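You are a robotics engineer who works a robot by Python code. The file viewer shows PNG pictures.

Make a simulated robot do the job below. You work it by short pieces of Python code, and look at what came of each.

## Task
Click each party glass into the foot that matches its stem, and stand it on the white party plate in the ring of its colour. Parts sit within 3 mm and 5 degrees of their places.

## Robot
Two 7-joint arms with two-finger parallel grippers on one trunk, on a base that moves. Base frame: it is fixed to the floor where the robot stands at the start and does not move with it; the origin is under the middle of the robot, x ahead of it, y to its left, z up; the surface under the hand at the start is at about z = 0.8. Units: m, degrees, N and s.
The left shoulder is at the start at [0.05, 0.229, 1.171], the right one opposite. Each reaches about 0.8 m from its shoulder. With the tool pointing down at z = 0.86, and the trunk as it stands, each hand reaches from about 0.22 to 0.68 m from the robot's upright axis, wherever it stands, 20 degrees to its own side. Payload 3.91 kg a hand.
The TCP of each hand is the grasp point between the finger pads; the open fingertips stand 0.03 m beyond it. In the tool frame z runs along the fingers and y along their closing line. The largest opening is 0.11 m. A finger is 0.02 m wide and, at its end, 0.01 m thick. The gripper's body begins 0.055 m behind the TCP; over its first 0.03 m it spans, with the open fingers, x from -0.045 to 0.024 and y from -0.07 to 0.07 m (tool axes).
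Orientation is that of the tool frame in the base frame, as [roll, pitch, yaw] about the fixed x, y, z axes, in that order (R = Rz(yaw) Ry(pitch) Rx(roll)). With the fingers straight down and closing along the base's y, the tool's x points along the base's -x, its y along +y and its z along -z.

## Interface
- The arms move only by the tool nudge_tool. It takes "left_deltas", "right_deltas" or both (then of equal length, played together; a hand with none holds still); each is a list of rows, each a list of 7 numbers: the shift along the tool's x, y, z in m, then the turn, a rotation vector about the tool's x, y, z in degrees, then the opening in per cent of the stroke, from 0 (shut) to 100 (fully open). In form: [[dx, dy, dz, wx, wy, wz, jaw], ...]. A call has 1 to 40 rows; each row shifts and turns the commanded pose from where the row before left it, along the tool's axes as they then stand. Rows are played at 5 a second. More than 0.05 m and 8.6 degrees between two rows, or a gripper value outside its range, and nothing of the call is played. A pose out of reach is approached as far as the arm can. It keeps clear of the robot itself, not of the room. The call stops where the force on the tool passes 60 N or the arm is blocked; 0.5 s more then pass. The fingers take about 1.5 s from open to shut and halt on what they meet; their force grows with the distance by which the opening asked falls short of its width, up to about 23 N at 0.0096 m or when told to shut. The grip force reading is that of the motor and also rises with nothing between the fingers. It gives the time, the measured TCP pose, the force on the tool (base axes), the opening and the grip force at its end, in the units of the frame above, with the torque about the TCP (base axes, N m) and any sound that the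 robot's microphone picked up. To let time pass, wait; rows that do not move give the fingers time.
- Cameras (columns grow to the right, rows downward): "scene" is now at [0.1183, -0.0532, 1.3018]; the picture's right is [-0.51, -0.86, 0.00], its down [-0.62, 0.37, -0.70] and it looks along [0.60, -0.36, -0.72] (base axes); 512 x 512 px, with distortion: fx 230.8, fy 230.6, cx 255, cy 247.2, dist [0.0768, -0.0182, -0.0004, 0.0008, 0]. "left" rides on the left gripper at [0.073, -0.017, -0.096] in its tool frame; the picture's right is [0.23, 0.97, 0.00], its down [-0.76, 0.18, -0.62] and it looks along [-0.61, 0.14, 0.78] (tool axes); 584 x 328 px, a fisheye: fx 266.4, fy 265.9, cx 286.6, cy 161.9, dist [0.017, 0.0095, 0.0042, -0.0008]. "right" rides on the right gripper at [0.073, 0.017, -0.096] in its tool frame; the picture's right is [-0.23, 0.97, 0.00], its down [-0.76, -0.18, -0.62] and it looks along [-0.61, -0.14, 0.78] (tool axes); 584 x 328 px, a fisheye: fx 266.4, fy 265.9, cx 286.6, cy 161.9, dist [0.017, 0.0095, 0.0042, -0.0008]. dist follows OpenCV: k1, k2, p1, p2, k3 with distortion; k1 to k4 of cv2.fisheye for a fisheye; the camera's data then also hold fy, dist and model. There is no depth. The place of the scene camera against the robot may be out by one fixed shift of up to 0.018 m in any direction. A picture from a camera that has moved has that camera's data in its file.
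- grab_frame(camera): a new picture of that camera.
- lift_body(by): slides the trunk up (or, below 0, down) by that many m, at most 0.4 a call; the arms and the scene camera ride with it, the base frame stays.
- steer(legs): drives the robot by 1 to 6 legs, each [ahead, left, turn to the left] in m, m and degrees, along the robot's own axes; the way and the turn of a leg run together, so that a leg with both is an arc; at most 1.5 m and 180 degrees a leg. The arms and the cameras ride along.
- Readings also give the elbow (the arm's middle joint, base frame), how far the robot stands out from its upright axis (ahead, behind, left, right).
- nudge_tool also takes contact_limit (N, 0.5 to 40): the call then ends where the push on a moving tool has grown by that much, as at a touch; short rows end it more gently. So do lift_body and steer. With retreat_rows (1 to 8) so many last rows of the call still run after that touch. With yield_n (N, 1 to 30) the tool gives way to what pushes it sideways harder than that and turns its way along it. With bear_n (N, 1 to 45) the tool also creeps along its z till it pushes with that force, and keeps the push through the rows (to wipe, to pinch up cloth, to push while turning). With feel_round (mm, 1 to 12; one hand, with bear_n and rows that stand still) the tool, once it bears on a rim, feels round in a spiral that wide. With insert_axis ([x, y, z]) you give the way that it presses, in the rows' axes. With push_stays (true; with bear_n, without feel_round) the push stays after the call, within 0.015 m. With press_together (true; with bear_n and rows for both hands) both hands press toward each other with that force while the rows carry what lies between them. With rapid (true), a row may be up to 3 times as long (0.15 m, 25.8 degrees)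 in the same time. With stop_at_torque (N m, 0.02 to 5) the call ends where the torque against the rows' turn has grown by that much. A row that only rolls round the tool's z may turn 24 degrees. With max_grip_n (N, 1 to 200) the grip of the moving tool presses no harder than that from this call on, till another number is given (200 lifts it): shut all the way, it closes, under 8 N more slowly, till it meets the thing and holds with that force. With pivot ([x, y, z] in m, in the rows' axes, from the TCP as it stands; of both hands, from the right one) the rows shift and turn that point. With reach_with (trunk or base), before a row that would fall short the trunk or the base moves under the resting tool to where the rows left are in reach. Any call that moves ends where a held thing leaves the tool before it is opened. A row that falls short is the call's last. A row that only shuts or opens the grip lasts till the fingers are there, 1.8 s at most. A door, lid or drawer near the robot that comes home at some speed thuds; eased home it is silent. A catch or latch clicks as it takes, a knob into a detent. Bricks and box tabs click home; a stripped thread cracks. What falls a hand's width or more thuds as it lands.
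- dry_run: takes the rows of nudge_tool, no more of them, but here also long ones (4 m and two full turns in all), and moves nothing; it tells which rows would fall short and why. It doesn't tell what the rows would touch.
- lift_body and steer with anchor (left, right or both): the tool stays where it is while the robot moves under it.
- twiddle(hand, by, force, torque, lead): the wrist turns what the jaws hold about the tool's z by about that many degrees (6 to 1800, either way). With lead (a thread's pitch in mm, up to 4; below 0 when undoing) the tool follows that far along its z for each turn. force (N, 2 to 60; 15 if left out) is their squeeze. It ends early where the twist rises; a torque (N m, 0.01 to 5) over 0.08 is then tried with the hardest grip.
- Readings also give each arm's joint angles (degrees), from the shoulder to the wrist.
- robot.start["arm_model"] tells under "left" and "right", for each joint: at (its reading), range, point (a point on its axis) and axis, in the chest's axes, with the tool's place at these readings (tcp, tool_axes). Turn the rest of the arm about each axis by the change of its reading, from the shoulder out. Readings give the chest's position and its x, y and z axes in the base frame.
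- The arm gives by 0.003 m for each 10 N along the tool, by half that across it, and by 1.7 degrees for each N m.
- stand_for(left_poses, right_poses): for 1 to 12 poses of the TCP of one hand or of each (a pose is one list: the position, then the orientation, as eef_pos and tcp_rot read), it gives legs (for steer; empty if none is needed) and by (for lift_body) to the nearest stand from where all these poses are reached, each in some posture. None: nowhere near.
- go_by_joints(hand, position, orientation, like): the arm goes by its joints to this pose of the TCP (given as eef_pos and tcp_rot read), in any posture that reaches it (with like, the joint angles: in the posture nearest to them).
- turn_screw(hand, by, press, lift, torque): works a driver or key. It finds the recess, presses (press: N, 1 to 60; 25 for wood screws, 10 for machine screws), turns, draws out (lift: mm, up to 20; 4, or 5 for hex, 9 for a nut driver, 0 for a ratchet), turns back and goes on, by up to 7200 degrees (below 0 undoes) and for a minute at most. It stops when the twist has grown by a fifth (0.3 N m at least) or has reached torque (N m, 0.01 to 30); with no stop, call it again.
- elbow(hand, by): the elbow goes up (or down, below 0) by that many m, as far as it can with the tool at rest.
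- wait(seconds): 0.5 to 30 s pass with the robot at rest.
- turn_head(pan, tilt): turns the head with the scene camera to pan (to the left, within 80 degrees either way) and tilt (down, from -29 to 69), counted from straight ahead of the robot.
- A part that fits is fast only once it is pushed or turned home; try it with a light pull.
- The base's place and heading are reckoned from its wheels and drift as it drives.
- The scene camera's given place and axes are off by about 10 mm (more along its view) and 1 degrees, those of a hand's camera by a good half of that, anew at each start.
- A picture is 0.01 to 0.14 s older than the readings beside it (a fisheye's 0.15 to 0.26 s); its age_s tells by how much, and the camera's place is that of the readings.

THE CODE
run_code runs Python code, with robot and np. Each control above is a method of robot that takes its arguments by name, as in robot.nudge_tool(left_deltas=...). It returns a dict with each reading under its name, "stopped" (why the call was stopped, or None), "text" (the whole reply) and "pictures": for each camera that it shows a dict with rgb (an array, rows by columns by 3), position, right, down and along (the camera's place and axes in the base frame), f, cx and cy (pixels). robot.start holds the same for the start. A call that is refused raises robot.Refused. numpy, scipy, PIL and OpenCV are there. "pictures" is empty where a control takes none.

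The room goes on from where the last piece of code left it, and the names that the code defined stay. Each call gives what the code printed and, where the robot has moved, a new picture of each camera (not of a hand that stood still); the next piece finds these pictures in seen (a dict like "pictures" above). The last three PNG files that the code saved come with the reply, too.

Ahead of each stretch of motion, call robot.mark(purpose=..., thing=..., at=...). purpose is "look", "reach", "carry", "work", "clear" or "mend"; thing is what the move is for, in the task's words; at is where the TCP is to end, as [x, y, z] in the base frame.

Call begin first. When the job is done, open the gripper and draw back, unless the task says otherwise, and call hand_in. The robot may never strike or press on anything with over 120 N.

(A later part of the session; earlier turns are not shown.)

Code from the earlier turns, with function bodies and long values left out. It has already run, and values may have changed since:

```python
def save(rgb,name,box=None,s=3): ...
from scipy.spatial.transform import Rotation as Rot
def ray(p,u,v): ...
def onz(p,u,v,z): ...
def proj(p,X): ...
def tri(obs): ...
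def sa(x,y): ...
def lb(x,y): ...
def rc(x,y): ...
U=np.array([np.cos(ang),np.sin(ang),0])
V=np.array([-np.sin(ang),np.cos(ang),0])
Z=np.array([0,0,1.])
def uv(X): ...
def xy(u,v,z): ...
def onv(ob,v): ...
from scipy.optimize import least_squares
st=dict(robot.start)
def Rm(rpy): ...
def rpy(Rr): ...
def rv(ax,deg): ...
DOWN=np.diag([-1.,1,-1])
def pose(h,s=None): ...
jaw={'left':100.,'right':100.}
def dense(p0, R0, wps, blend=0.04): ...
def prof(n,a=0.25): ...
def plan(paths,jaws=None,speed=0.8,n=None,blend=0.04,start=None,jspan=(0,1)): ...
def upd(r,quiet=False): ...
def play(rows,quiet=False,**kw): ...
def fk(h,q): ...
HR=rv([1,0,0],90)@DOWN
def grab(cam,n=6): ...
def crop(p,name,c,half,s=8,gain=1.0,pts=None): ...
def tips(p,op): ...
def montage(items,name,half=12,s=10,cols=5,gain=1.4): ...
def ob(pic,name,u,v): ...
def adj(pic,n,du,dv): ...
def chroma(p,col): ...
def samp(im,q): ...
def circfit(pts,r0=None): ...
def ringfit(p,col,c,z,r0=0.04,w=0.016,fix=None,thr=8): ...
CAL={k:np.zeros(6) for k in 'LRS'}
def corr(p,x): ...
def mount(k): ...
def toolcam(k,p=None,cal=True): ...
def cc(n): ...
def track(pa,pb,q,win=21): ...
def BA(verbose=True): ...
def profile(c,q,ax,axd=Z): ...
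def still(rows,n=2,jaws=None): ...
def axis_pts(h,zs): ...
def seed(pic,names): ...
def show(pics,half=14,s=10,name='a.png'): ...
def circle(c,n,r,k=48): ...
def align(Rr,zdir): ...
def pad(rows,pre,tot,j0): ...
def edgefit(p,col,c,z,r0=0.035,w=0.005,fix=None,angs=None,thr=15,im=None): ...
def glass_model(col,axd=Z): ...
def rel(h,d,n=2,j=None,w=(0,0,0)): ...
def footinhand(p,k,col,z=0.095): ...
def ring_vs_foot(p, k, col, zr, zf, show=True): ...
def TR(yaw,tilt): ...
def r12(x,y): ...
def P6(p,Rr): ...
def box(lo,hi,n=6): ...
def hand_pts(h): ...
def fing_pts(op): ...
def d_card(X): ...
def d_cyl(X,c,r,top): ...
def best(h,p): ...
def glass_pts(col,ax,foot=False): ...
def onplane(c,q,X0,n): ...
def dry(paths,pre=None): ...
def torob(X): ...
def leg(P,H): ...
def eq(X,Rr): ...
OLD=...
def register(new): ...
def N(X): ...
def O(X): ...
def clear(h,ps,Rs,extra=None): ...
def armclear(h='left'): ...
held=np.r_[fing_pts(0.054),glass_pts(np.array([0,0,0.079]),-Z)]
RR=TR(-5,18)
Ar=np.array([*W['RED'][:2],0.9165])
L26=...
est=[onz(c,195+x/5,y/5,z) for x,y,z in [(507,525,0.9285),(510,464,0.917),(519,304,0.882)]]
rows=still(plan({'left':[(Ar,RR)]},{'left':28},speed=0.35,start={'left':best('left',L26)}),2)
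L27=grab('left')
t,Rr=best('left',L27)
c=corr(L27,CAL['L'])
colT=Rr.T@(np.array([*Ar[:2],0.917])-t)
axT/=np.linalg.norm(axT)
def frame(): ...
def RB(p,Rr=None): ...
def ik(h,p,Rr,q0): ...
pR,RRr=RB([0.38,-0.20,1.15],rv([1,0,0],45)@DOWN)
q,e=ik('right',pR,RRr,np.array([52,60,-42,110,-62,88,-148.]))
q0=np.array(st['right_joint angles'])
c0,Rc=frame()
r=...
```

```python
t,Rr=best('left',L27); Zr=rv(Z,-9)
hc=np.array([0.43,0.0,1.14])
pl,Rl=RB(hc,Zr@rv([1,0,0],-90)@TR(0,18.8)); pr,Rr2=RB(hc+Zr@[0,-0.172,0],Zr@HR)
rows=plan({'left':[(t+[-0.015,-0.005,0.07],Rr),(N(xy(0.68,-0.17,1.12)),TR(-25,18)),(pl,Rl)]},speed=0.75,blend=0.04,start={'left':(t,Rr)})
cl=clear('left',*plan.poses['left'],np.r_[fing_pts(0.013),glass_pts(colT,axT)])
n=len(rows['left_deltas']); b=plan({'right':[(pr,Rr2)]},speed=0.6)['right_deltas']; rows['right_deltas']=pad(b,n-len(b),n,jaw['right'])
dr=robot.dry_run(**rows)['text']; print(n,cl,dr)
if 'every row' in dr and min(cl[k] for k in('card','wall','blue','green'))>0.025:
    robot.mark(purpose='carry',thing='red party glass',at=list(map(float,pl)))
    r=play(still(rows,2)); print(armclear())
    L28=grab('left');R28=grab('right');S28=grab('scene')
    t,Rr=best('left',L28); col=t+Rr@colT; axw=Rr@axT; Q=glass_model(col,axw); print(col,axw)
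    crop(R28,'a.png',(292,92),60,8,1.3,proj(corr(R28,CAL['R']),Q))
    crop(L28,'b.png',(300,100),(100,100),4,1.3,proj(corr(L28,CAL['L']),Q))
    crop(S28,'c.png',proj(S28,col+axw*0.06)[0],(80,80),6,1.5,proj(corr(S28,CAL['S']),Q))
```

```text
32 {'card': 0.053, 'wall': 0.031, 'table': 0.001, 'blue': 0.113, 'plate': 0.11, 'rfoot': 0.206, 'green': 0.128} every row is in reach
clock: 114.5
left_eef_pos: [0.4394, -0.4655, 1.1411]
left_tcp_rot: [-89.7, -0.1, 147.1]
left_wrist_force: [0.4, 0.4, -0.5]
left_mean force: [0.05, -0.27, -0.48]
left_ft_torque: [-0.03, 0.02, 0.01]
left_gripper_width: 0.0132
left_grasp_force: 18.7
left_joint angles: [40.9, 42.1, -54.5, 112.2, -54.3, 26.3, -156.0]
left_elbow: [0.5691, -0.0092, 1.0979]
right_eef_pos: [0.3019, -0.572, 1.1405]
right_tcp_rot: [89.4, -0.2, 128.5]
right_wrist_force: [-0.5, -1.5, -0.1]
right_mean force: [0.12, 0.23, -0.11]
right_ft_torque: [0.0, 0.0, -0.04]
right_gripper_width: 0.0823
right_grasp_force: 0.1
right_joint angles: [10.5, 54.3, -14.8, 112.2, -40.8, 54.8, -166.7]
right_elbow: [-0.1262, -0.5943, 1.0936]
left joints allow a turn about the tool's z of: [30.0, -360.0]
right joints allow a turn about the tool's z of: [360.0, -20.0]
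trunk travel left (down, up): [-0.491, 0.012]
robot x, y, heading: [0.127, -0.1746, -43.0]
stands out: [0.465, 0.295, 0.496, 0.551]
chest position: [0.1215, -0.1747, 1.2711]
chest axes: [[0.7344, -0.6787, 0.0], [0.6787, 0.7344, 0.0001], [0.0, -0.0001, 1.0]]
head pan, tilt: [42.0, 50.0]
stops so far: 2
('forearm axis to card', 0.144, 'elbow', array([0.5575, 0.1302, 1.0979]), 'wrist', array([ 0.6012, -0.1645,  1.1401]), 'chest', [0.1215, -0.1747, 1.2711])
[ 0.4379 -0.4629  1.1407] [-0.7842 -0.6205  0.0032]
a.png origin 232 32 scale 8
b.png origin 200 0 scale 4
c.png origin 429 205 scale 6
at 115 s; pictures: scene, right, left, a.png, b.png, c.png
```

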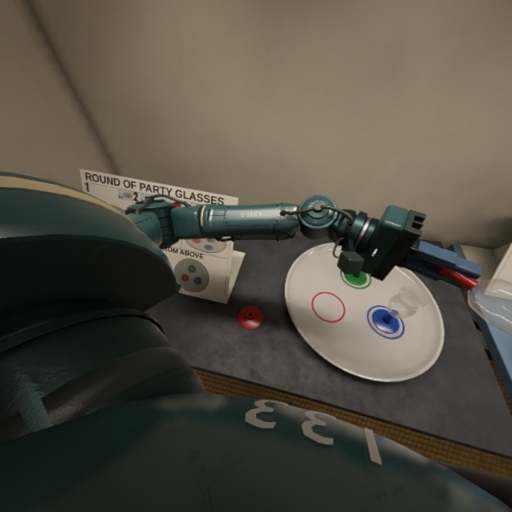

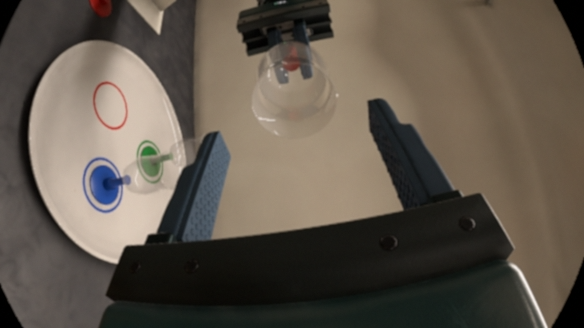

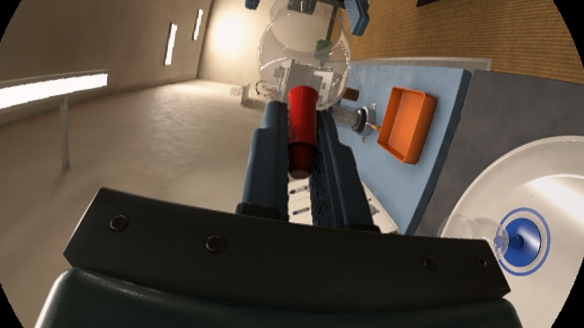

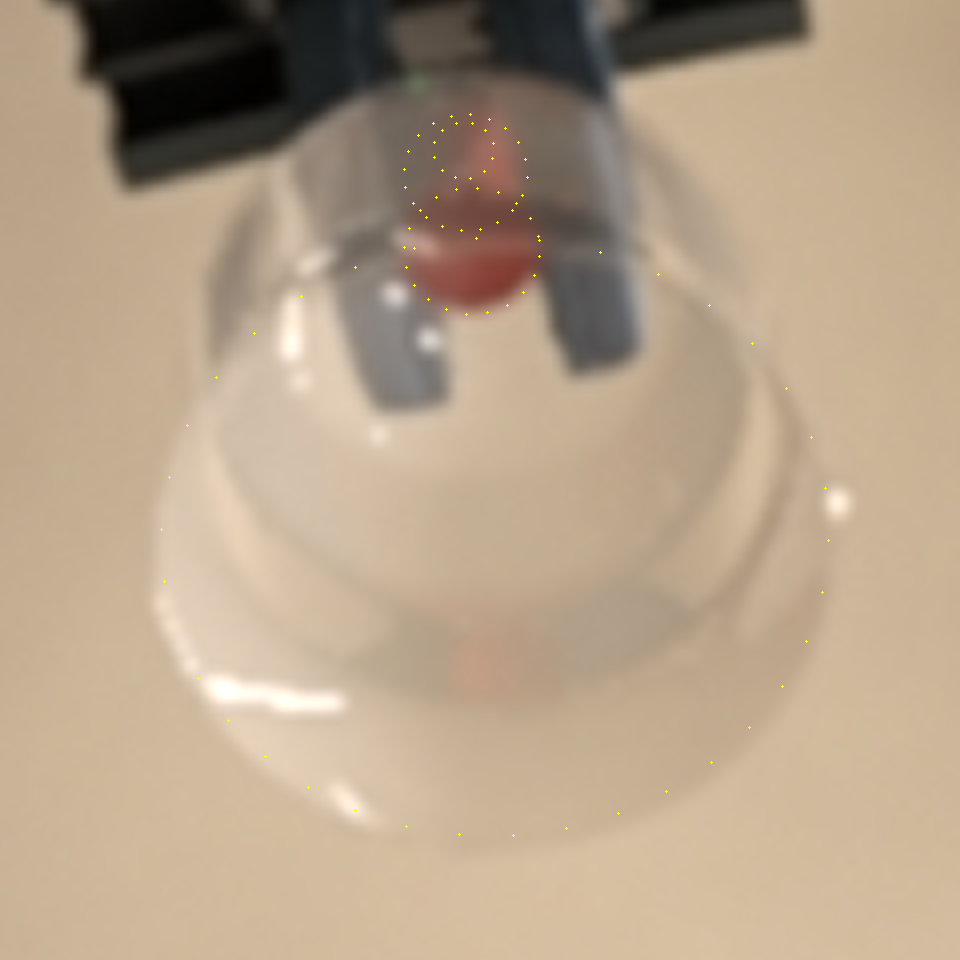

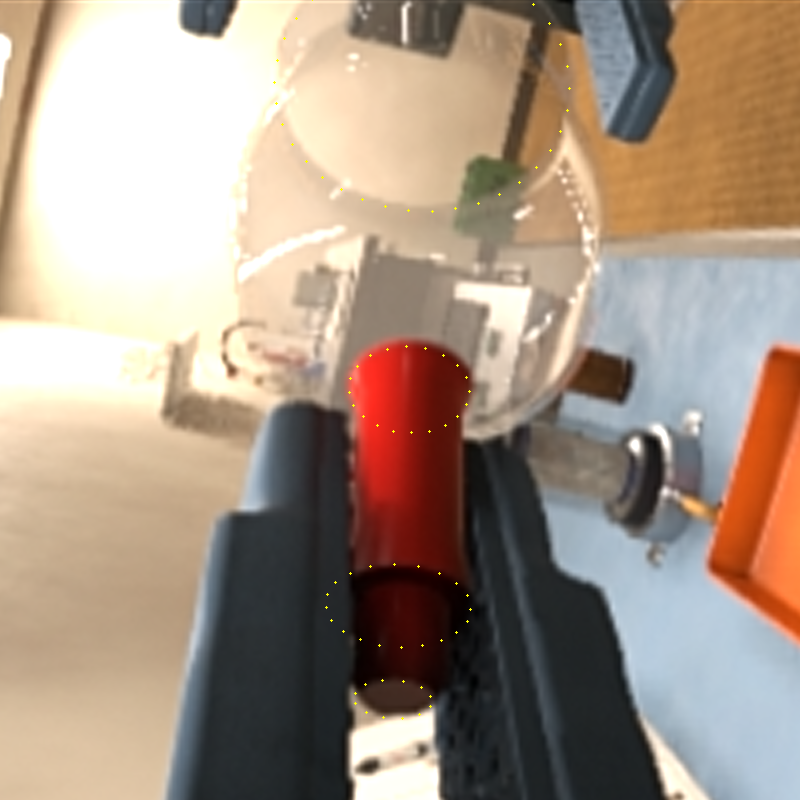

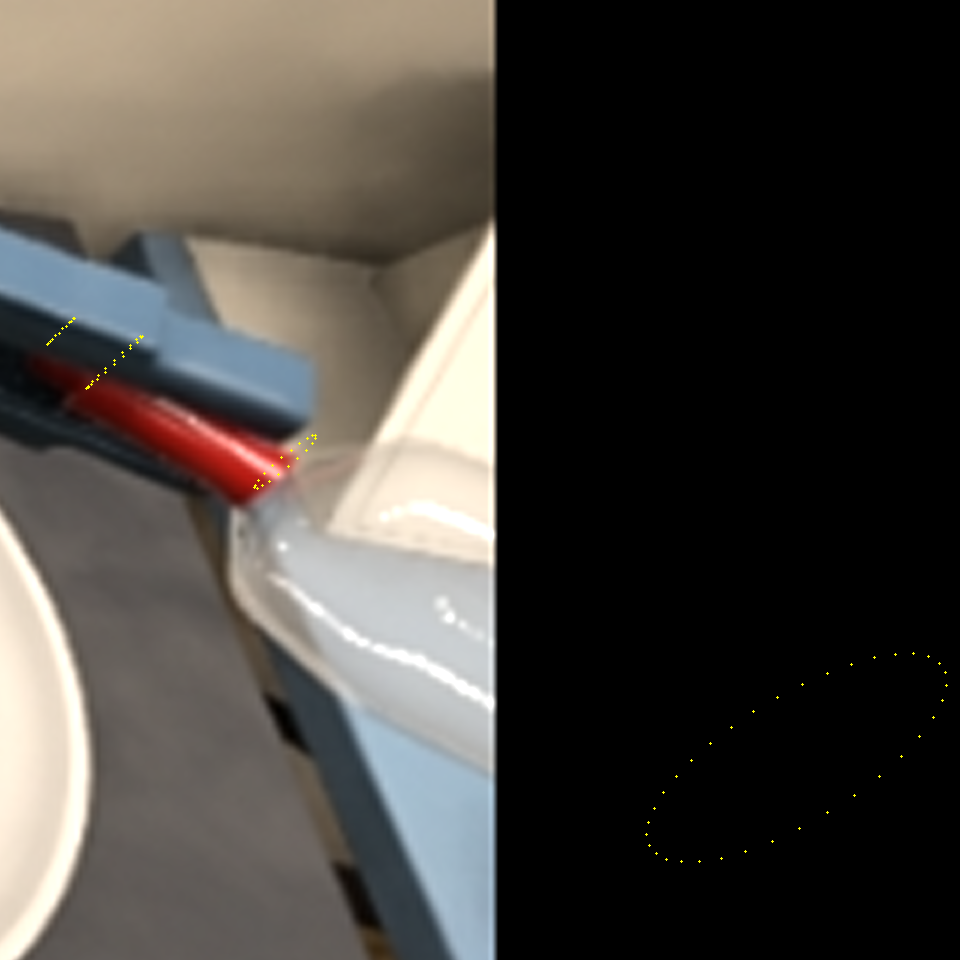

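```python
c=corr(R28,CAL['R'])
rim=onplane(c,proj(c,col+axw*0.1155)[0]+[1/8,9/8],col+axw*0.118,axw); base=onplane(c,proj(c,col+axw*0.034)[0],col+axw*0.035,axw)
axd=(base-rim)/np.linalg.norm(base-rim); print(rim,base,axd)
tg=rim+0.042*axd; Rt=align(Rr2,axd)
robot.mark(purpose='reach',thing='red party glass',at=list(map(float,tg)))
r=play(still(plan({'right':[(tg,Rt)]},{'right':66},speed=0.4,start={'right':best('right',R28)}),1),quiet=True)
t,Rr=pose('right'); print(r['stopped'],Rr.T@(t-tg),rpy(Rr),rpy(Rt),r['left_wrist_force'],r['right_wrist_force'])
if np.linalg.norm(t-tg)<0.003 and not r['stopped']:
    r=play({'right_deltas':[[0,0,0,0,0,0,0]]*2},max_grip_n=20)
L29=grab('left');R29=grab('right')
crop(R29,'a.png',(300,130),(130,110),4,1.3)
```

```text
[ 0.3451 -0.5358  1.1412] [ 0.4102 -0.4844  1.1409] [ 0.7848  0.6197 -0.0036]
None [-0.0018  0.0016 -0.0001] [ 90.2  -0.2 128.1] [ 90.2035  -0.0001 128.2978] [0.8, 0.0, 0.0] [0.2, -1.2, -0.6]
clock: 117.7
left_eef_pos: [0.4393, -0.4655, 1.1411]
left_tcp_rot: [-89.9, 0.0, 147.1]
left_wrist_force: [0.0, -0.5, -1.1]
left_mean force: [0.18, 0.04, 0.12]
left_ft_torque: [0.04, -0.04, 0.0]
left_gripper_width: 0.0121
left_grasp_force: 17.1
left_joint angles: [40.8, 42.1, -54.5, 112.2, -54.3, 26.3, -156.0]
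left_elbow: [0.5691, -0.0092, 1.0979]
right_eef_pos: [0.3791, -0.5113, 1.1429]
right_tcp_rot: [90.5, 0.3, 128.1]
right_wrist_force: [-0.1, -0.8, 0.7]
right_mean force: [0.04, 0.1, -0.05]
right_ft_torque: [-0.02, 0.0, 0.02]
right_gripper_width: 0.0527
right_grasp_force: 17.0
right_joint angles: [21.2, 41.5, -27.1, 114.8, -61.2, 46.0, -152.4]
right_elbow: [-0.0575, -0.5941, 1.055]
right joints allow a turn about the tool's z of: [360.0, -20.0]
trunk travel left (down, up): [-0.491, 0.012]
robot x, y, heading: [0.127, -0.1746, -43.0]
stands out: [0.465, 0.295, 0.496, 0.502]
chest position: [0.1215, -0.1746, 1.2717]
chest axes: [[0.7344, -0.6787, 0.0], [0.6787, 0.7344, 0.0], [0.0, 0.0, 1.0]]
head pan, tilt: [42.0, 50.0]
stops so far: 2
a.png origin 170 20 scale 4
at 118 s; pictures: scene, right, a.png
```

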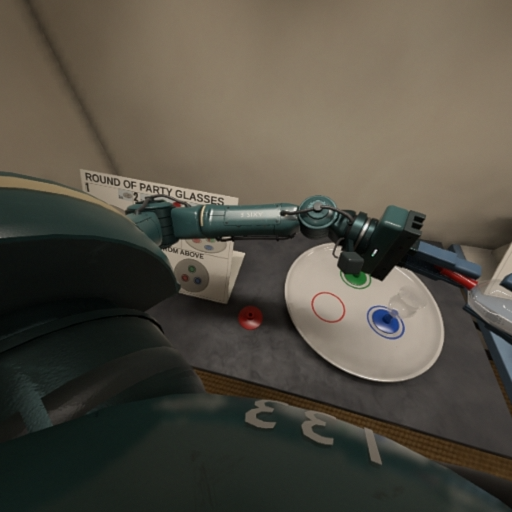

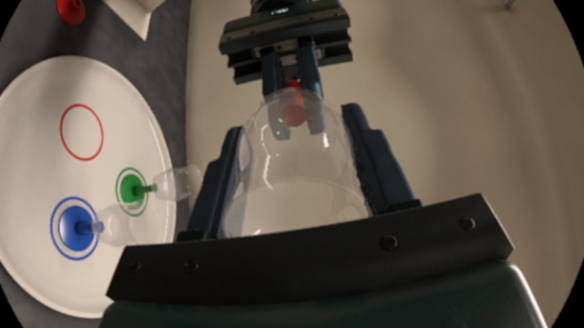

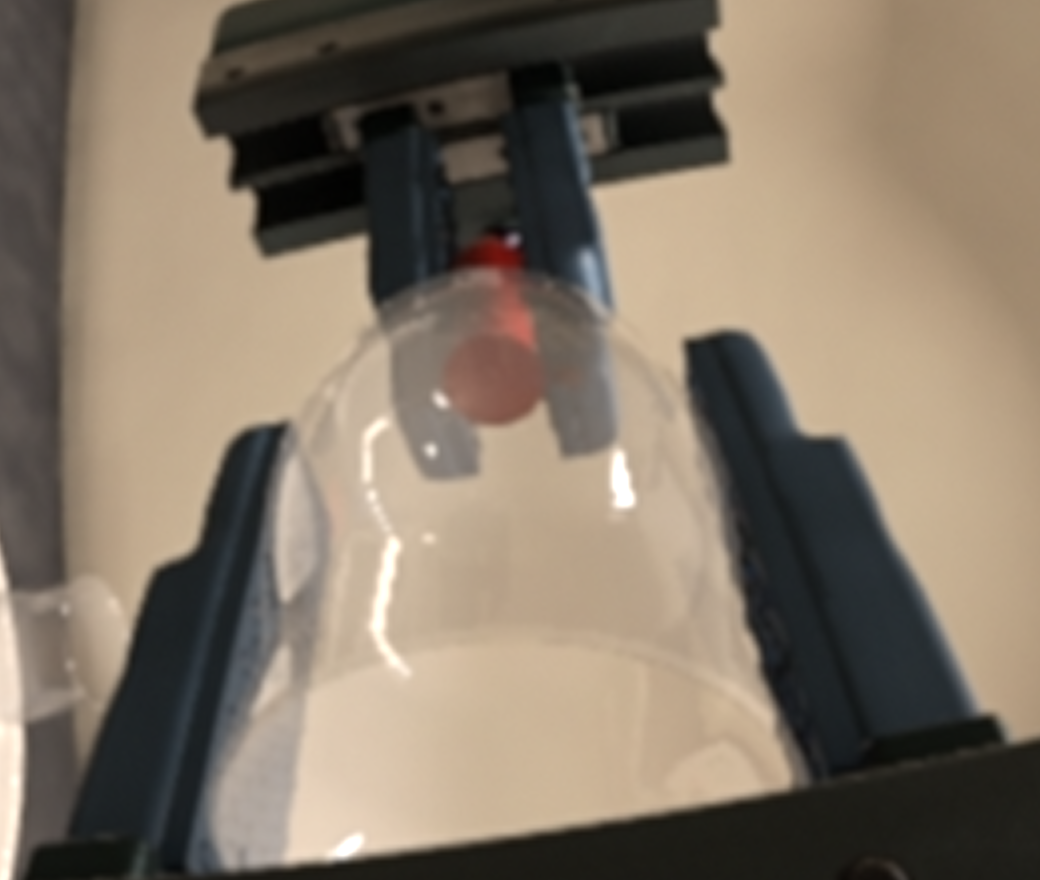

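```python
robot.mark(purpose='clear',thing='red party glass',at=list(map(float,pose('left')[0])))
r=play({'left_deltas':[[0,0,0,0,0,0,40]]},quiet=True); print(r['left_gripper_width'],r['right_gripper_width'],r['stopped'])
x,y,h0=st['robot x, y, heading']; BP=np.array([x,y,0])-0.045*U+0.02*V; BH=-13
lg=leg(BP,BH); print(lg)
robot.mark(purpose='carry',thing='red party glass',at=list(map(float,BP+rv(Z,BH)@np.array([0.417,-0.073,1.143]))))
r=upd(robot.steer(legs=[lg]))
r=upd(robot.turn_head(pan=-5,tilt=50),quiet=True)
```

```text
0.0442 0.0537 None
[-0.04891216308758129, 0.009421803441715419, 30.0]
clock: 120.7
left_eef_pos: [0.502, -0.238, 1.1409]
left_tcp_rot: [-89.8, -0.1, 176.5]
left_wrist_force: [-0.5, 0.6, 0.0]
left_ft_torque: [-0.03, 0.0, 0.01]
left_gripper_width: 0.0442
left_grasp_force: 0.1
left_joint angles: [40.8, 41.8, -54.2, 111.8, -53.9, 27.1, -156.4]
left_elbow: [0.3876, 0.2207, 1.0955]
right_eef_pos: [0.4744, -0.3083, 1.1425]
right_tcp_rot: [90.4, 0.3, 157.9]
right_wrist_force: [-1.1, 0.4, -0.6]
right_ft_torque: [0.01, -0.01, 0.02]
right_gripper_width: 0.0537
right_grasp_force: 19.5
right_joint angles: [21.2, 41.5, -27.0, 114.8, -61.2, 46.0, -152.5]
right_elbow: [0.1397, -0.593, 1.0531]
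trunk travel left (down, up): [-0.492, 0.011]
robot x, y, heading: [0.0823, -0.1404, -12.9]
stands out: [0.465, 0.295, 0.495, 0.501]
chest position: [0.082, -0.1433, 1.2719]
chest axes: [[0.9747, -0.2236, 0.0], [0.2236, 0.9747, -0.0004], [0.0, 0.0004, 1.0]]
head pan, tilt: [42.0, 50.0]
stops so far: 2
at 122 s; pictures: scene, right, left
```

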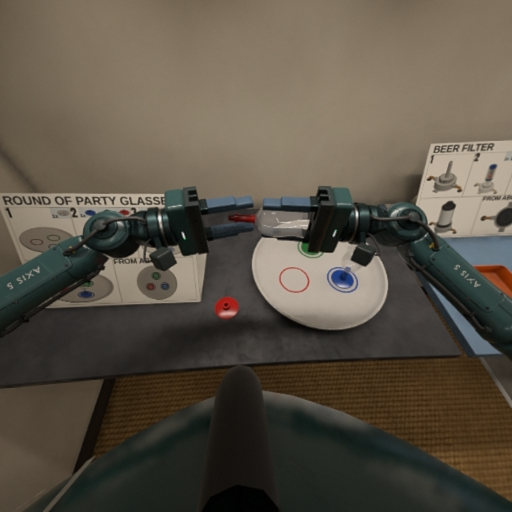

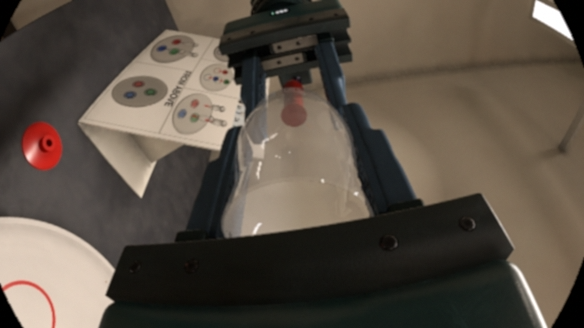

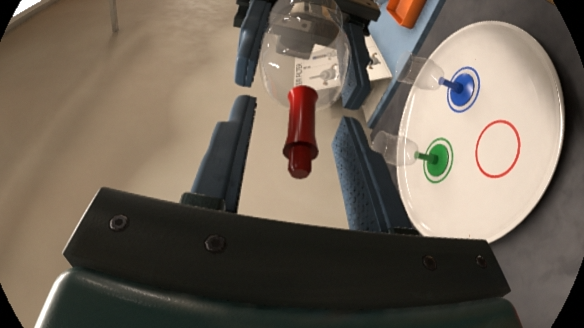

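```python
L30=grab('left');R30=grab('right');S30=grab('scene')
cL=corr(L30,CAL['L']);cR=corr(R30,CAL['R'])
new={'rring':ringfit(cL,'r',onz(cL,498,149,0.8048),0.8048,r0=0.043,w=0.012),'rhole':edgefit(cR,'r',onz(cR,42,146,0.8013),0.8013,r0=0.033,w=0.008,thr=10),
     'bring':ringfit(cL,'b',onz(cL,462.5,89.5,0.8048),0.8048,r0=0.043,w=0.007)}
print(new); new={k:v[0] for k,v in new.items()}
TW,tW=register(new); W={k:N(v) for k,v in OLD.items()}
tl,Rl=best('left',L30); t,Rr=best('right',R30)
RY=TR(-10,0); hv=np.array([*new['rhole'][:2],0.922])-RY@[0.0015,0,0]
a=plan({'left':[(tl+axd@rv(Z,30).T*0.06,Rl),RB([0.42,0.235,1.08],rv([1,0,0],-75)@DOWN)]},{'left':60},speed=0.6,start={'left':(tl,Rl)})['left_deltas']; PL=plan.poses['left']; print(clear('left',*PL))
b=plan({'right':[(hv+[0,0,0.06],RY),(hv,RY)]},speed=0.7,blend=0.035,start={'right':(t,Rr)})['right_deltas']; PR=plan.poses['right']; cl=clear('right',*PR,held); print(cl)
from scipy.spatial import cKDTree
dm=[]
for i in range(len(b)+4):
    il=min(i,len(a)); ir=max(0,i-3)
    A_=PL[0][il]+np.r_[hand_pts('left'),fing_pts(0.05)]@PL[1][il].T; B_=PR[0][ir]+np.r_[hand_pts('right'),held]@PR[1][ir].T
    dm.append(cKDTree(A_).query(B_)[0].min())
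print(np.array(dm))
n=max(len(a),len(b)+3)+2
rows={'left_deltas':pad(a,0,n,40),'right_deltas':pad(b,3,n,0)}
dr=robot.dry_run(**rows)['text']; print(dr)
if 'every row' in dr and min(dm[4:])>0.025 and cl['card']>0.03:
    robot.mark(purpose='carry',thing='red party glass',at=list(map(float,hv)))
    r=play(rows)
    L31=grab('left');R31=grab('right');S31=grab('scene')
    cL=corr(L31,CAL['L']);cR=corr(R31,CAL['R']); t,Rr=best('right',R31)
    fR=edgefit(cR,'r',new['rhole'],0.8013,r0=0.033); fL=edgefit(cL,'r',new['rhole'],0.8013,r0=0.033); print(t,fR,fL)
    Q=glass_model(t+Rr@[0.001,0,0.078],-Rr[:,2])
    crop(L31,'a.png',proj(cL,t+Rr[:,2]*0.06)[0],(55,35),12,1.6,proj(cL,np.r_[Q,circle(fR[0]+[0,0,0.0176],Z,0.0048,12)]+fL[0]-fR[0]))
    crop(R31,'b.png',(292,90),55,8,1.5,proj(cR,np.r_[Q,circle(fR[0]+[0,0,0.0176],Z,0.0048,12)]))
```

```text
{'rring': (array([ 0.5372, -0.4172,  0.8048]), np.float64(0.04378370696459152), np.float64(6.932110396580884e-05), 90), 'rhole': (array([ 0.5096, -0.1964,  0.8013]), np.float64(0.0331016692190383), np.float64(0.00016240985558018187), 90), 'bring': (array([ 0.4948, -0.5594,  0.8048]), np.float64(0.04371418499577322), np.float64(8.429060875773248e-05), 63)}
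turn 0.8862998201800408 shift [-0.0014 -0.0067  0.    ] res {'rring': array([0.0002, 0.0007]), 'rhole': array([-0.    , -0.0013]), 'bring': array([-0.0001,  0.0005])}
{'card': 0.101, 'wall': 0.375, 'table': 0.223, 'blue': 0.368, 'plate': 0.264, 'rfoot': 0.241, 'green': 0.346}
{'card': 0.06, 'wall': 0.367, 'table': 0.031, 'blue': 0.153, 'plate': 0.083, 'rfoot': 0.011, 'green': 0.202}
[0.011  0.0163 0.0193 0.0183 0.032  0.0547 0.0781 0.1011 0.1233 0.143
 0.1556 0.1608 0.1642 0.1649 0.1625 0.1592 0.1578 0.1446 0.1283 0.1106
 0.0958 0.0813 0.077  0.0804 0.0866 0.0883 0.0884]
every row is in reach
clock: 127.9
left_eef_pos: [0.5453, -0.0079, 1.0809]
left_tcp_rot: [-105.2, 0.1, 167.0]
left_wrist_force: [0.4, 0.4, 0.1]
left_mean force: [-0.08, 0.27, 0.06]
left_ft_torque: [0.01, 0.03, -0.01]
left_gripper_width: 0.0664
left_grasp_force: 0.0
left_joint angles: [20.4, 57.0, -21.2, 95.4, -47.5, 76.0, -170.9]
left_elbow: [0.318, 0.2986, 1.1147]
right_eef_pos: [0.5109, -0.1955, 0.9215]
right_tcp_rot: [179.9, 0.1, 169.6]
right_wrist_force: [0.6, 0.7, 0.5]
right_mean force: [0.69, 0.12, -0.09]
right_ft_torque: [-0.01, 0.01, 0.01]
right_gripper_width: 0.0537
right_grasp_force: 19.0
right_joint angles: [63.1, 5.3, -84.7, 79.6, -116.8, 87.5, -109.0]
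right_elbow: [0.3491, -0.4484, 1.1336]
left joints allow a turn about the tool's z of: [10.0, -360.0]
right joints allow a turn about the tool's z of: [300.0, -60.0]
trunk travel left (down, up): [-0.492, 0.011]
robot x, y, heading: [0.0822, -0.1404, -12.9]
stands out: [0.475, 0.295, 0.554, 0.296]
chest position: [0.0819, -0.1436, 1.2722]
chest axes: [[0.9748, -0.2233, 0.0], [0.2233, 0.9748, 0.0], [0.0, 0.0, 1.0]]
head pan, tilt: [-5.0, 50.0]
stops so far: 2
[ 0.512  -0.195   0.9216] (array([ 0.5107, -0.1967,  0.8013]), np.float64(0.03281716838406651), np.float64(6.281542329589912e-05), 83) (array([ 0.5092, -0.1978,  0.8013]), np.float64(0.033304439428234786), np.float64(0.00019633065419862733), 87)
a.png origin 348 39 scale 12
b.png origin 237 35 scale 8
at 128 s; pictures: scene, right, left, a.png, b.png
```

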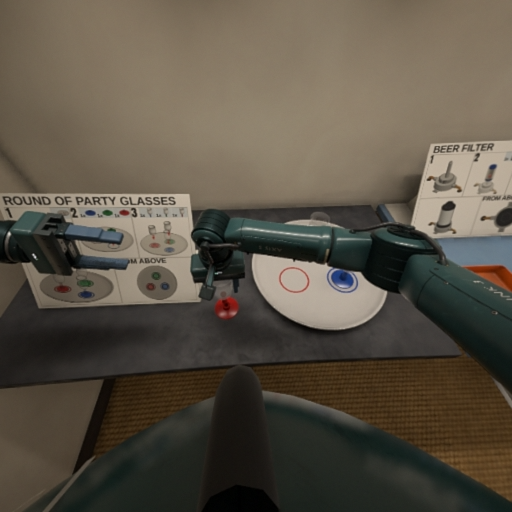

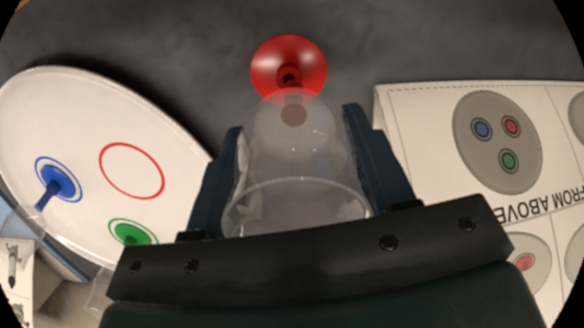

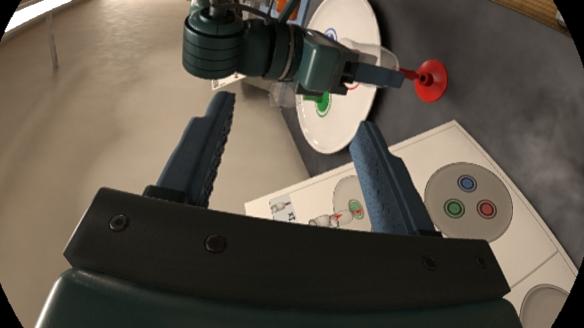

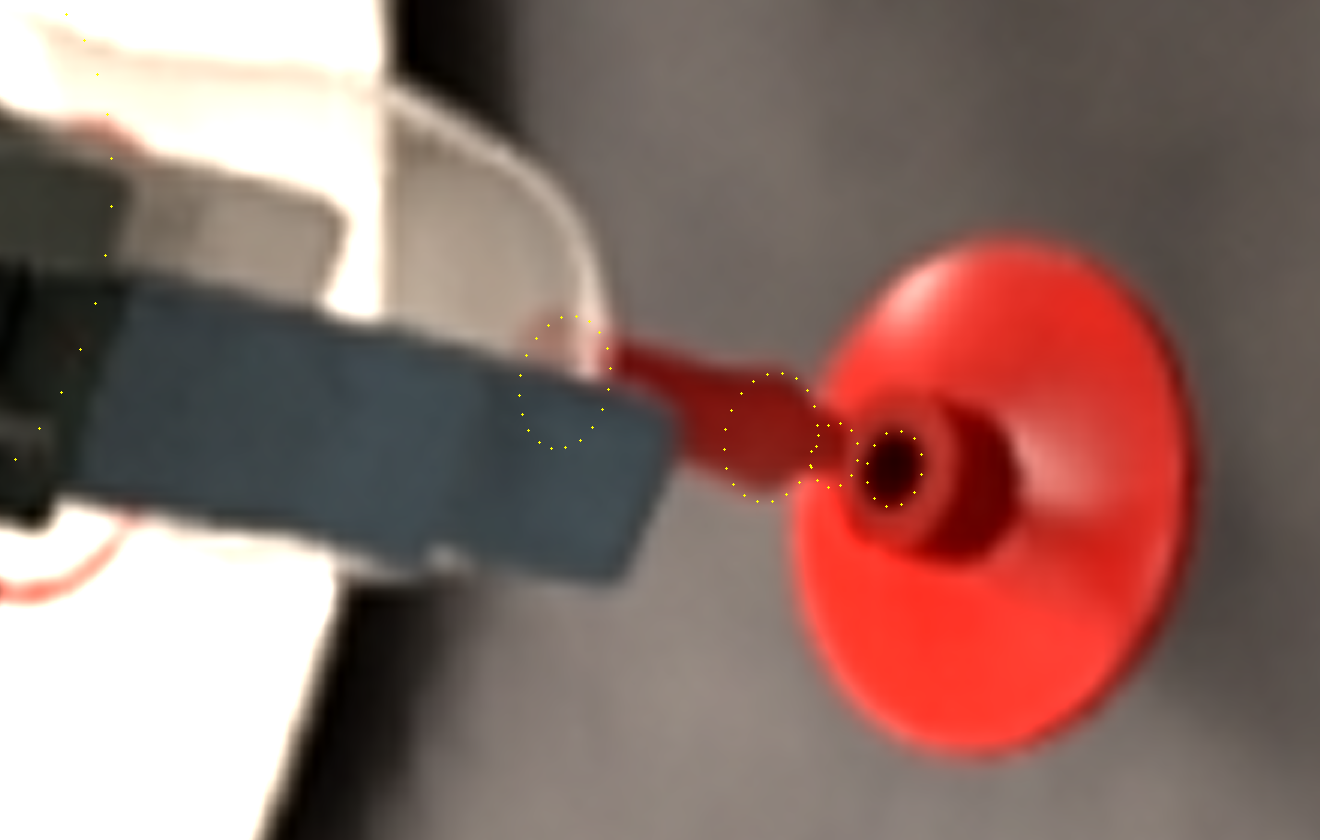

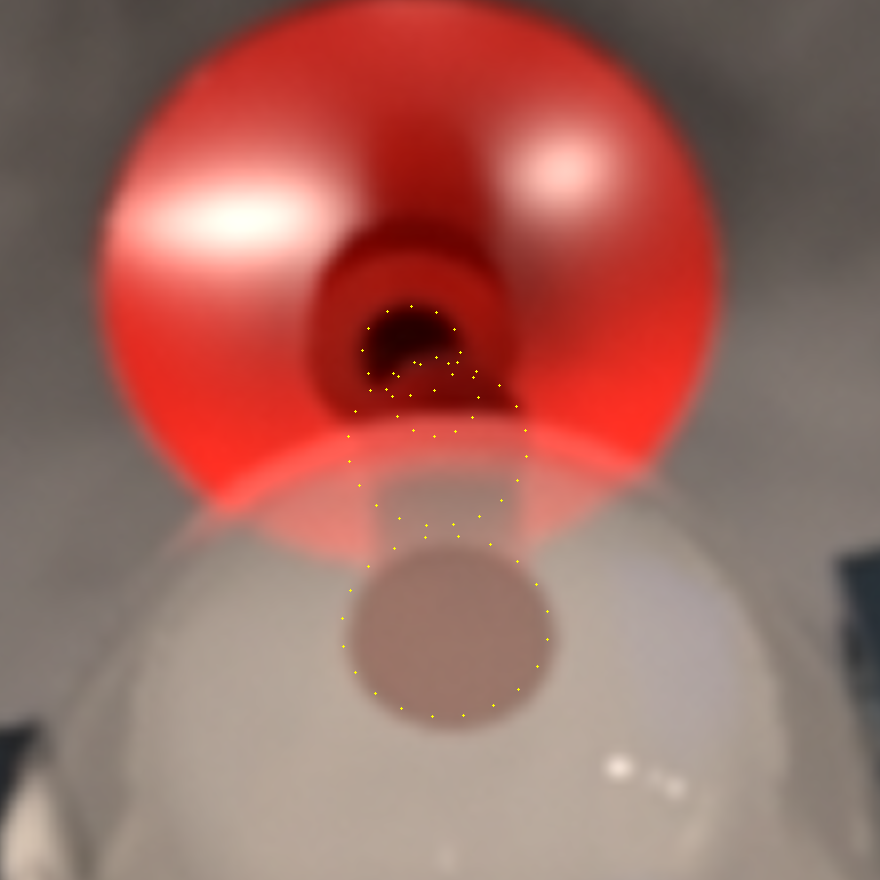

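```python
cL2=dict(cL); cL2['position']=cL['position']+fR[0]-fL[0]
m=t+Rr@[0.001,0,0.078]
X,e=tri([(cL2,*(proj(cL2,m)[0]+[-2/12,-10/12])),(cR,*(proj(cR,m)[0]+[6/8,-1/8]))]); print(X,e,Rr.T@(X-t),X-fR[0])
t30,R30m=best('right',R30)
c1,c2=corr(L30,CAL['L']),corr(R30,CAL['R'])
for nm,q1,q2 in (('base',(302.8,96.0),(237+452/8,35+639/8)),('col',(300.5,152),proj(cR,m)[0]+[6/8,-1/8])):
    Y,e=tri([(c1,*q1),(c2,*q2)]); print(nm,R30m.T@(Y-t30),e)
d=np.array([*(fR[0]-X)[:2],-(X[2]-0.819-0.0145)]); print(d)
robot.mark(purpose='carry',thing='red party glass',at=list(map(float,t+d)))
r=play(still(rel('right',d,3),2),quiet=True); print(r['right_eef_pos'],r['right_mean force'])
L32=grab('left');R32=grab('right')
cL=corr(L32,CAL['L']);cR=corr(R32,CAL['R']); t,Rr=best('right',R32)
fR=edgefit(cR,'r',new['rhole'],0.8013,r0=0.033); fL=edgefit(cL,'r',new['rhole'],0.8013,r0=0.033); print(t,fR,fL,Rr.T@(fR[0]-t))
Q=np.r_[glass_model(np.array([0,0,0.0176+0.0145])),circle([0,0,0.0176],Z,0.0048,12)]
crop(L32,'a.png',proj(cL,fL[0]+[0,0,0.03])[0],(35,25),18,1.6,proj(cL,Q+fL[0]))
crop(R32,'b.png',(292,90),55,8,1.5,proj(cR,Q+fR[0]))
```

```text
[ 0.5102 -0.1937  0.8455] [0.0003, 0.0003] [0.0021 0.0008 0.0761] [-0.0006  0.003   0.0442]
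base [ 0.0018 -0.      0.043 ] [0.0007, 0.0007]
col [0.0022 0.     0.078 ] [0.0007, 0.0007]
[ 0.0006 -0.003  -0.012 ]
[0.5108, -0.2003, 0.908] [-0.41, -0.29, -0.52]
[ 0.511  -0.1999  0.9086] (array([ 0.5099, -0.1966,  0.8013]), np.float64(0.0329429824529981), np.float64(5.7286526323058196e-05), 83) (array([ 0.5092, -0.1978,  0.8013]), np.float64(0.03330558532888702), np.float64(0.00018535663631858573), 86) [0.0017 0.0026 0.1073]
a.png origin 381 51 scale 18
b.png origin 237 35 scale 8
at 129 s; pictures: scene, right, a.png, b.png
```

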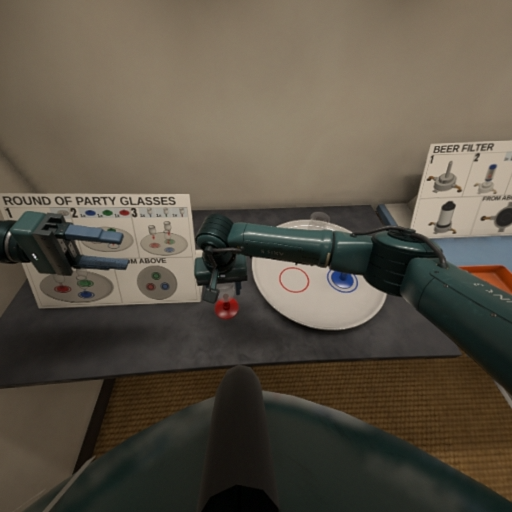

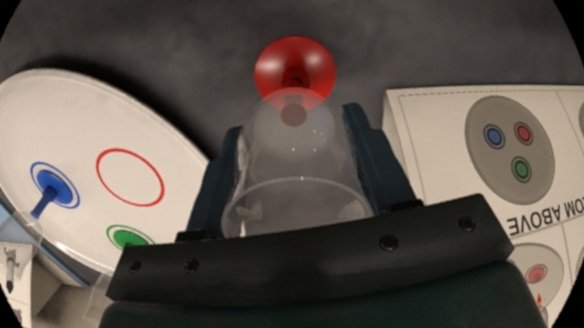

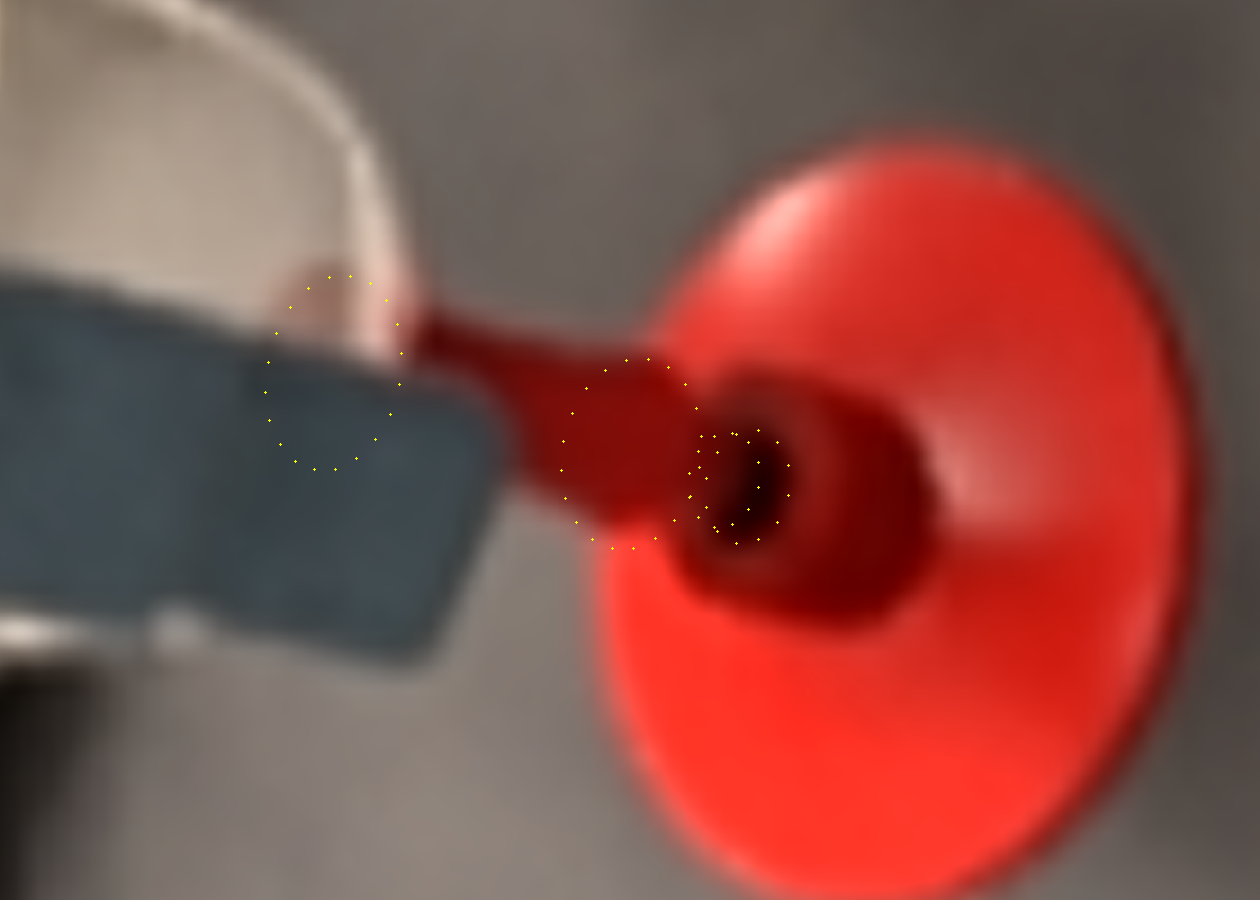

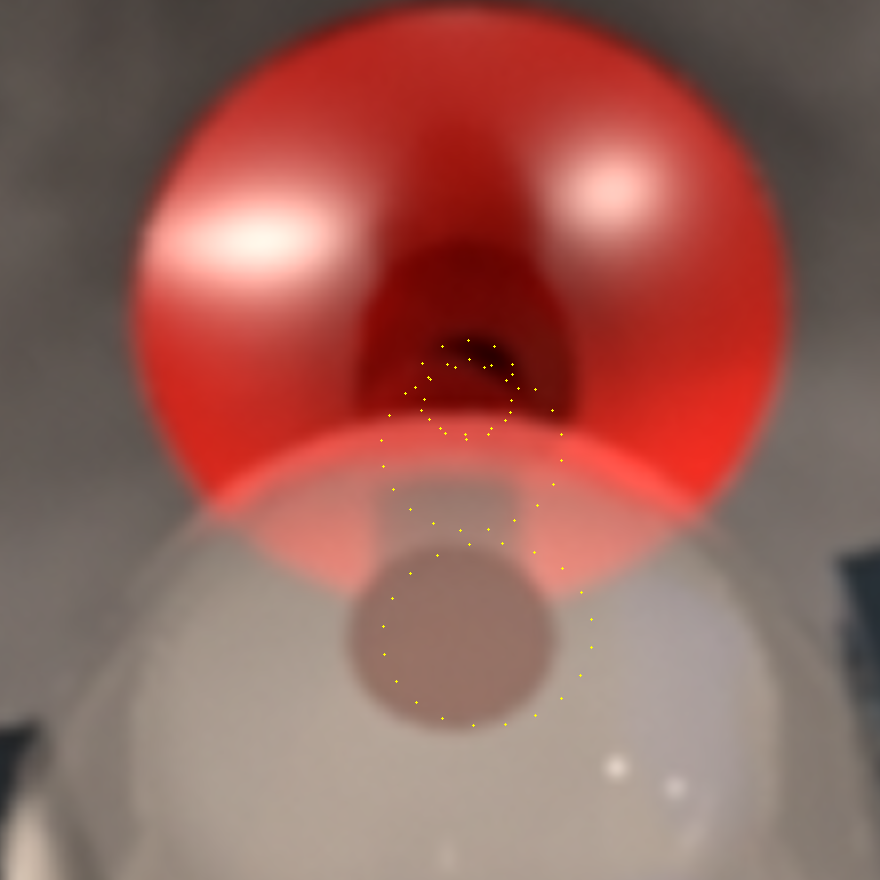

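```python
cT=toolcam('R',R32); print(edgefit(cT,'r',[0,0.002],0.1073,r0=0.033,angs=np.arange(-120,121,3)), onz(cT,237+443/8,35+442/8,0.078))
r=play(still({'right_deltas':[[-0.0003,0.0011,0,0,0,0,0]]*2},2),quiet=True); print(r['right_eef_pos'],r['right_mean force'])
L33=grab('left');R33=grab('right')
cL=corr(L33,CAL['L']);cR=corr(R33,CAL['R']); t,Rr=best('right',R33)
fR=edgefit(cR,'r',new['rhole'],0.8013,r0=0.033); fL=edgefit(cL,'r',new['rhole'],0.8013,r0=0.033); print(t,fR,Rr.T@(fR[0]-t))
print(edgefit(toolcam('R',R33),'r',[0,0.001],t[2]-0.8013,r0=0.033,angs=np.arange(-120,121,3)))
crop(L33,'a.png',proj(cL,fL[0]+[0,0,0.03])[0],(35,25),18,1.6,proj(cL,Q+fL[0]))
crop(R33,'b.png',(292,90),55,8,1.8,proj(cR,Q+fR[0]))
```

```text
(array([0.0021, 0.0022, 0.1073]), np.float64(0.03282920582806825), np.float64(5.017681323752493e-05), 81) [ 0.0021 -0.0002  0.078 ]
[0.5124, -0.1974, 0.9082] [-0.18, 0.31, 0.04]
[ 0.5124 -0.1973  0.9088] (array([ 0.5091, -0.1965,  0.8013]), np.float64(0.033074380228063166), np.float64(6.145668720497488e-05), 83) [ 0.0033 -0.0003  0.1075]
(array([ 0.0036, -0.0003,  0.1075]), np.float64(0.03297328401791037), np.float64(5.872244255013953e-05), 81)
a.png origin 381 51 scale 18
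b.png origin 237 35 scale 8
at 130 s; pictures: scene, a.png, b.png
```

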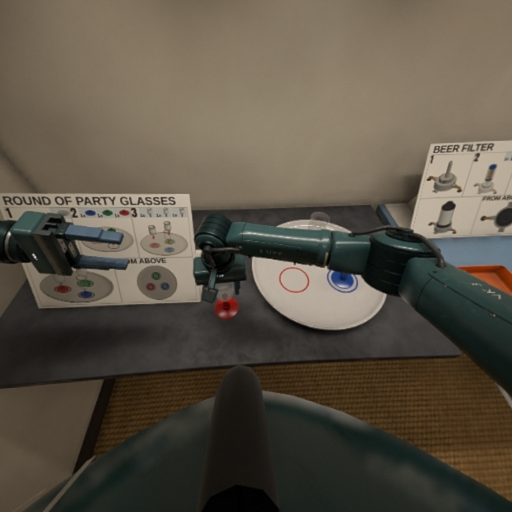

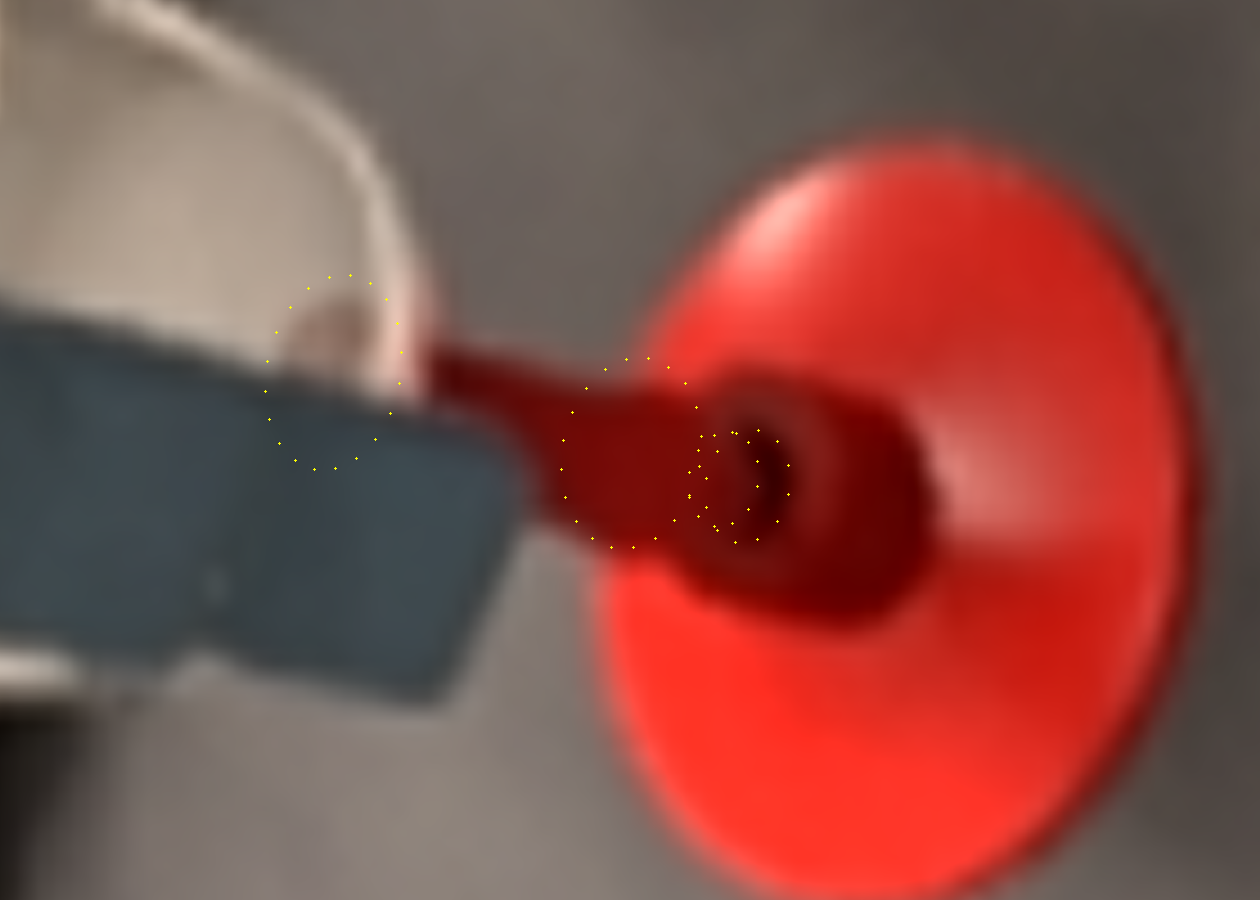

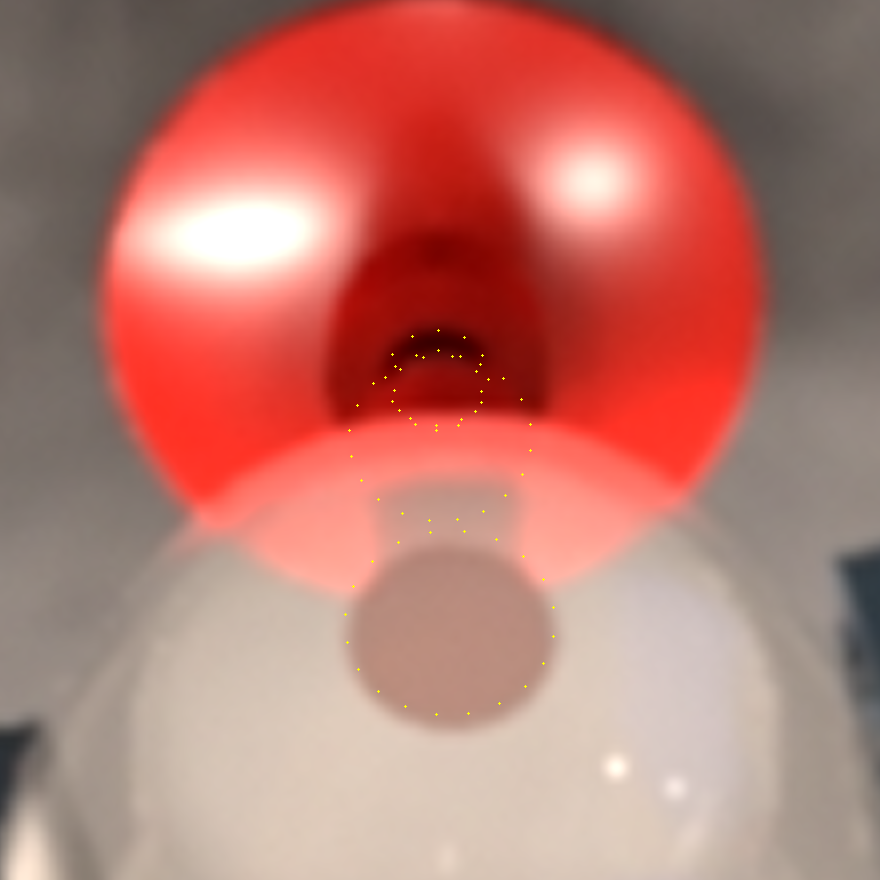

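```python
t33=pose('right')[0]
robot.mark(purpose='work',thing='red party glass into its foot',at=list(map(float,t33+[-0.001,0,-0.012])))
r=play({'right_deltas':[[0.001,0,0,0,0,0,0]]+[[0,0,0.0017,0,0,0,0]]*3},contact_limit=3,quiet=True); print(r['stopped'],pose('right')[0]-t33,r['right_wrist_force'])
if not r['stopped'] and r['right_wrist_force'][2]<2:
    r=play({'right_deltas':[[0,0,0.0019,0,0,0,0]]*6},contact_limit=16); print(pose('right')[0]-t33)
L34=grab('left');R34=grab('right'); cL=corr(L34,CAL['L'])
f34=footinhand(R34,'R','r'); print(f34)
crop(L34,'a.png',proj(cL,fL[0]+[0,0,0.03])[0],(45,30),14,1.6,proj(cL,glass_model(fL[0]+[0,0,0.0176])))
```

```text
None [-0.0011 -0.0015 -0.0032] [-0.1, 0.3, -0.4]
clock: 132.8
left_eef_pos: [0.5448, -0.008, 1.0811]
left_tcp_rot: [-105.2, 0.1, 167.0]
left_wrist_force: [0.4, 0.7, 1.4]
left_ft_torque: [0.0, 0.0, -0.01]
left_gripper_width: 0.0664
left_grasp_force: 0.1
left_joint angles: [20.4, 57.0, -21.2, 95.4, -47.5, 76.0, -170.9]
left_elbow: [0.318, 0.2986, 1.1147]
right_eef_pos: [0.5109, -0.1976, 0.8966]
right_tcp_rot: [-179.9, 0.2, 169.9]
right_wrist_force: [-0.7, -1.8, 8.9]
right_ft_torque: [-0.17, 0.03, -0.01]
right_gripper_width: 0.0537
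right_grasp_force: 18.2
right_joint angles: [60.6, 4.7, -85.5, 76.9, -119.2, 85.2, -110.4]
right_elbow: [0.3449, -0.4425, 1.122]
right joints allow a turn about the tool's z of: [300.0, -60.0]
trunk travel left (down, up): [-0.492, 0.011]
robot x, y, heading: [0.0822, -0.1404, -12.9]
stands out: [0.475, 0.295, 0.554, 0.295]
chest position: [0.0828, -0.1437, 1.2719]
chest axes: [[0.9747, -0.2233, 0.0006], [0.2233, 0.9747, 0.0002], [-0.0006, -0.0001, 1.0]]
head pan, tilt: [-5.0, 50.0]
heard: snap
stops so far: 2
[-0.0015 -0.0002 -0.0116]
(array([ 0.002 , -0.0004,  0.095 ]), np.float64(0.03285714858441666), np.float64(4.0030910005872666e-05), 63)
a.png origin 371 46 scale 14
at 133 s; pictures: scene, right, a.png
```

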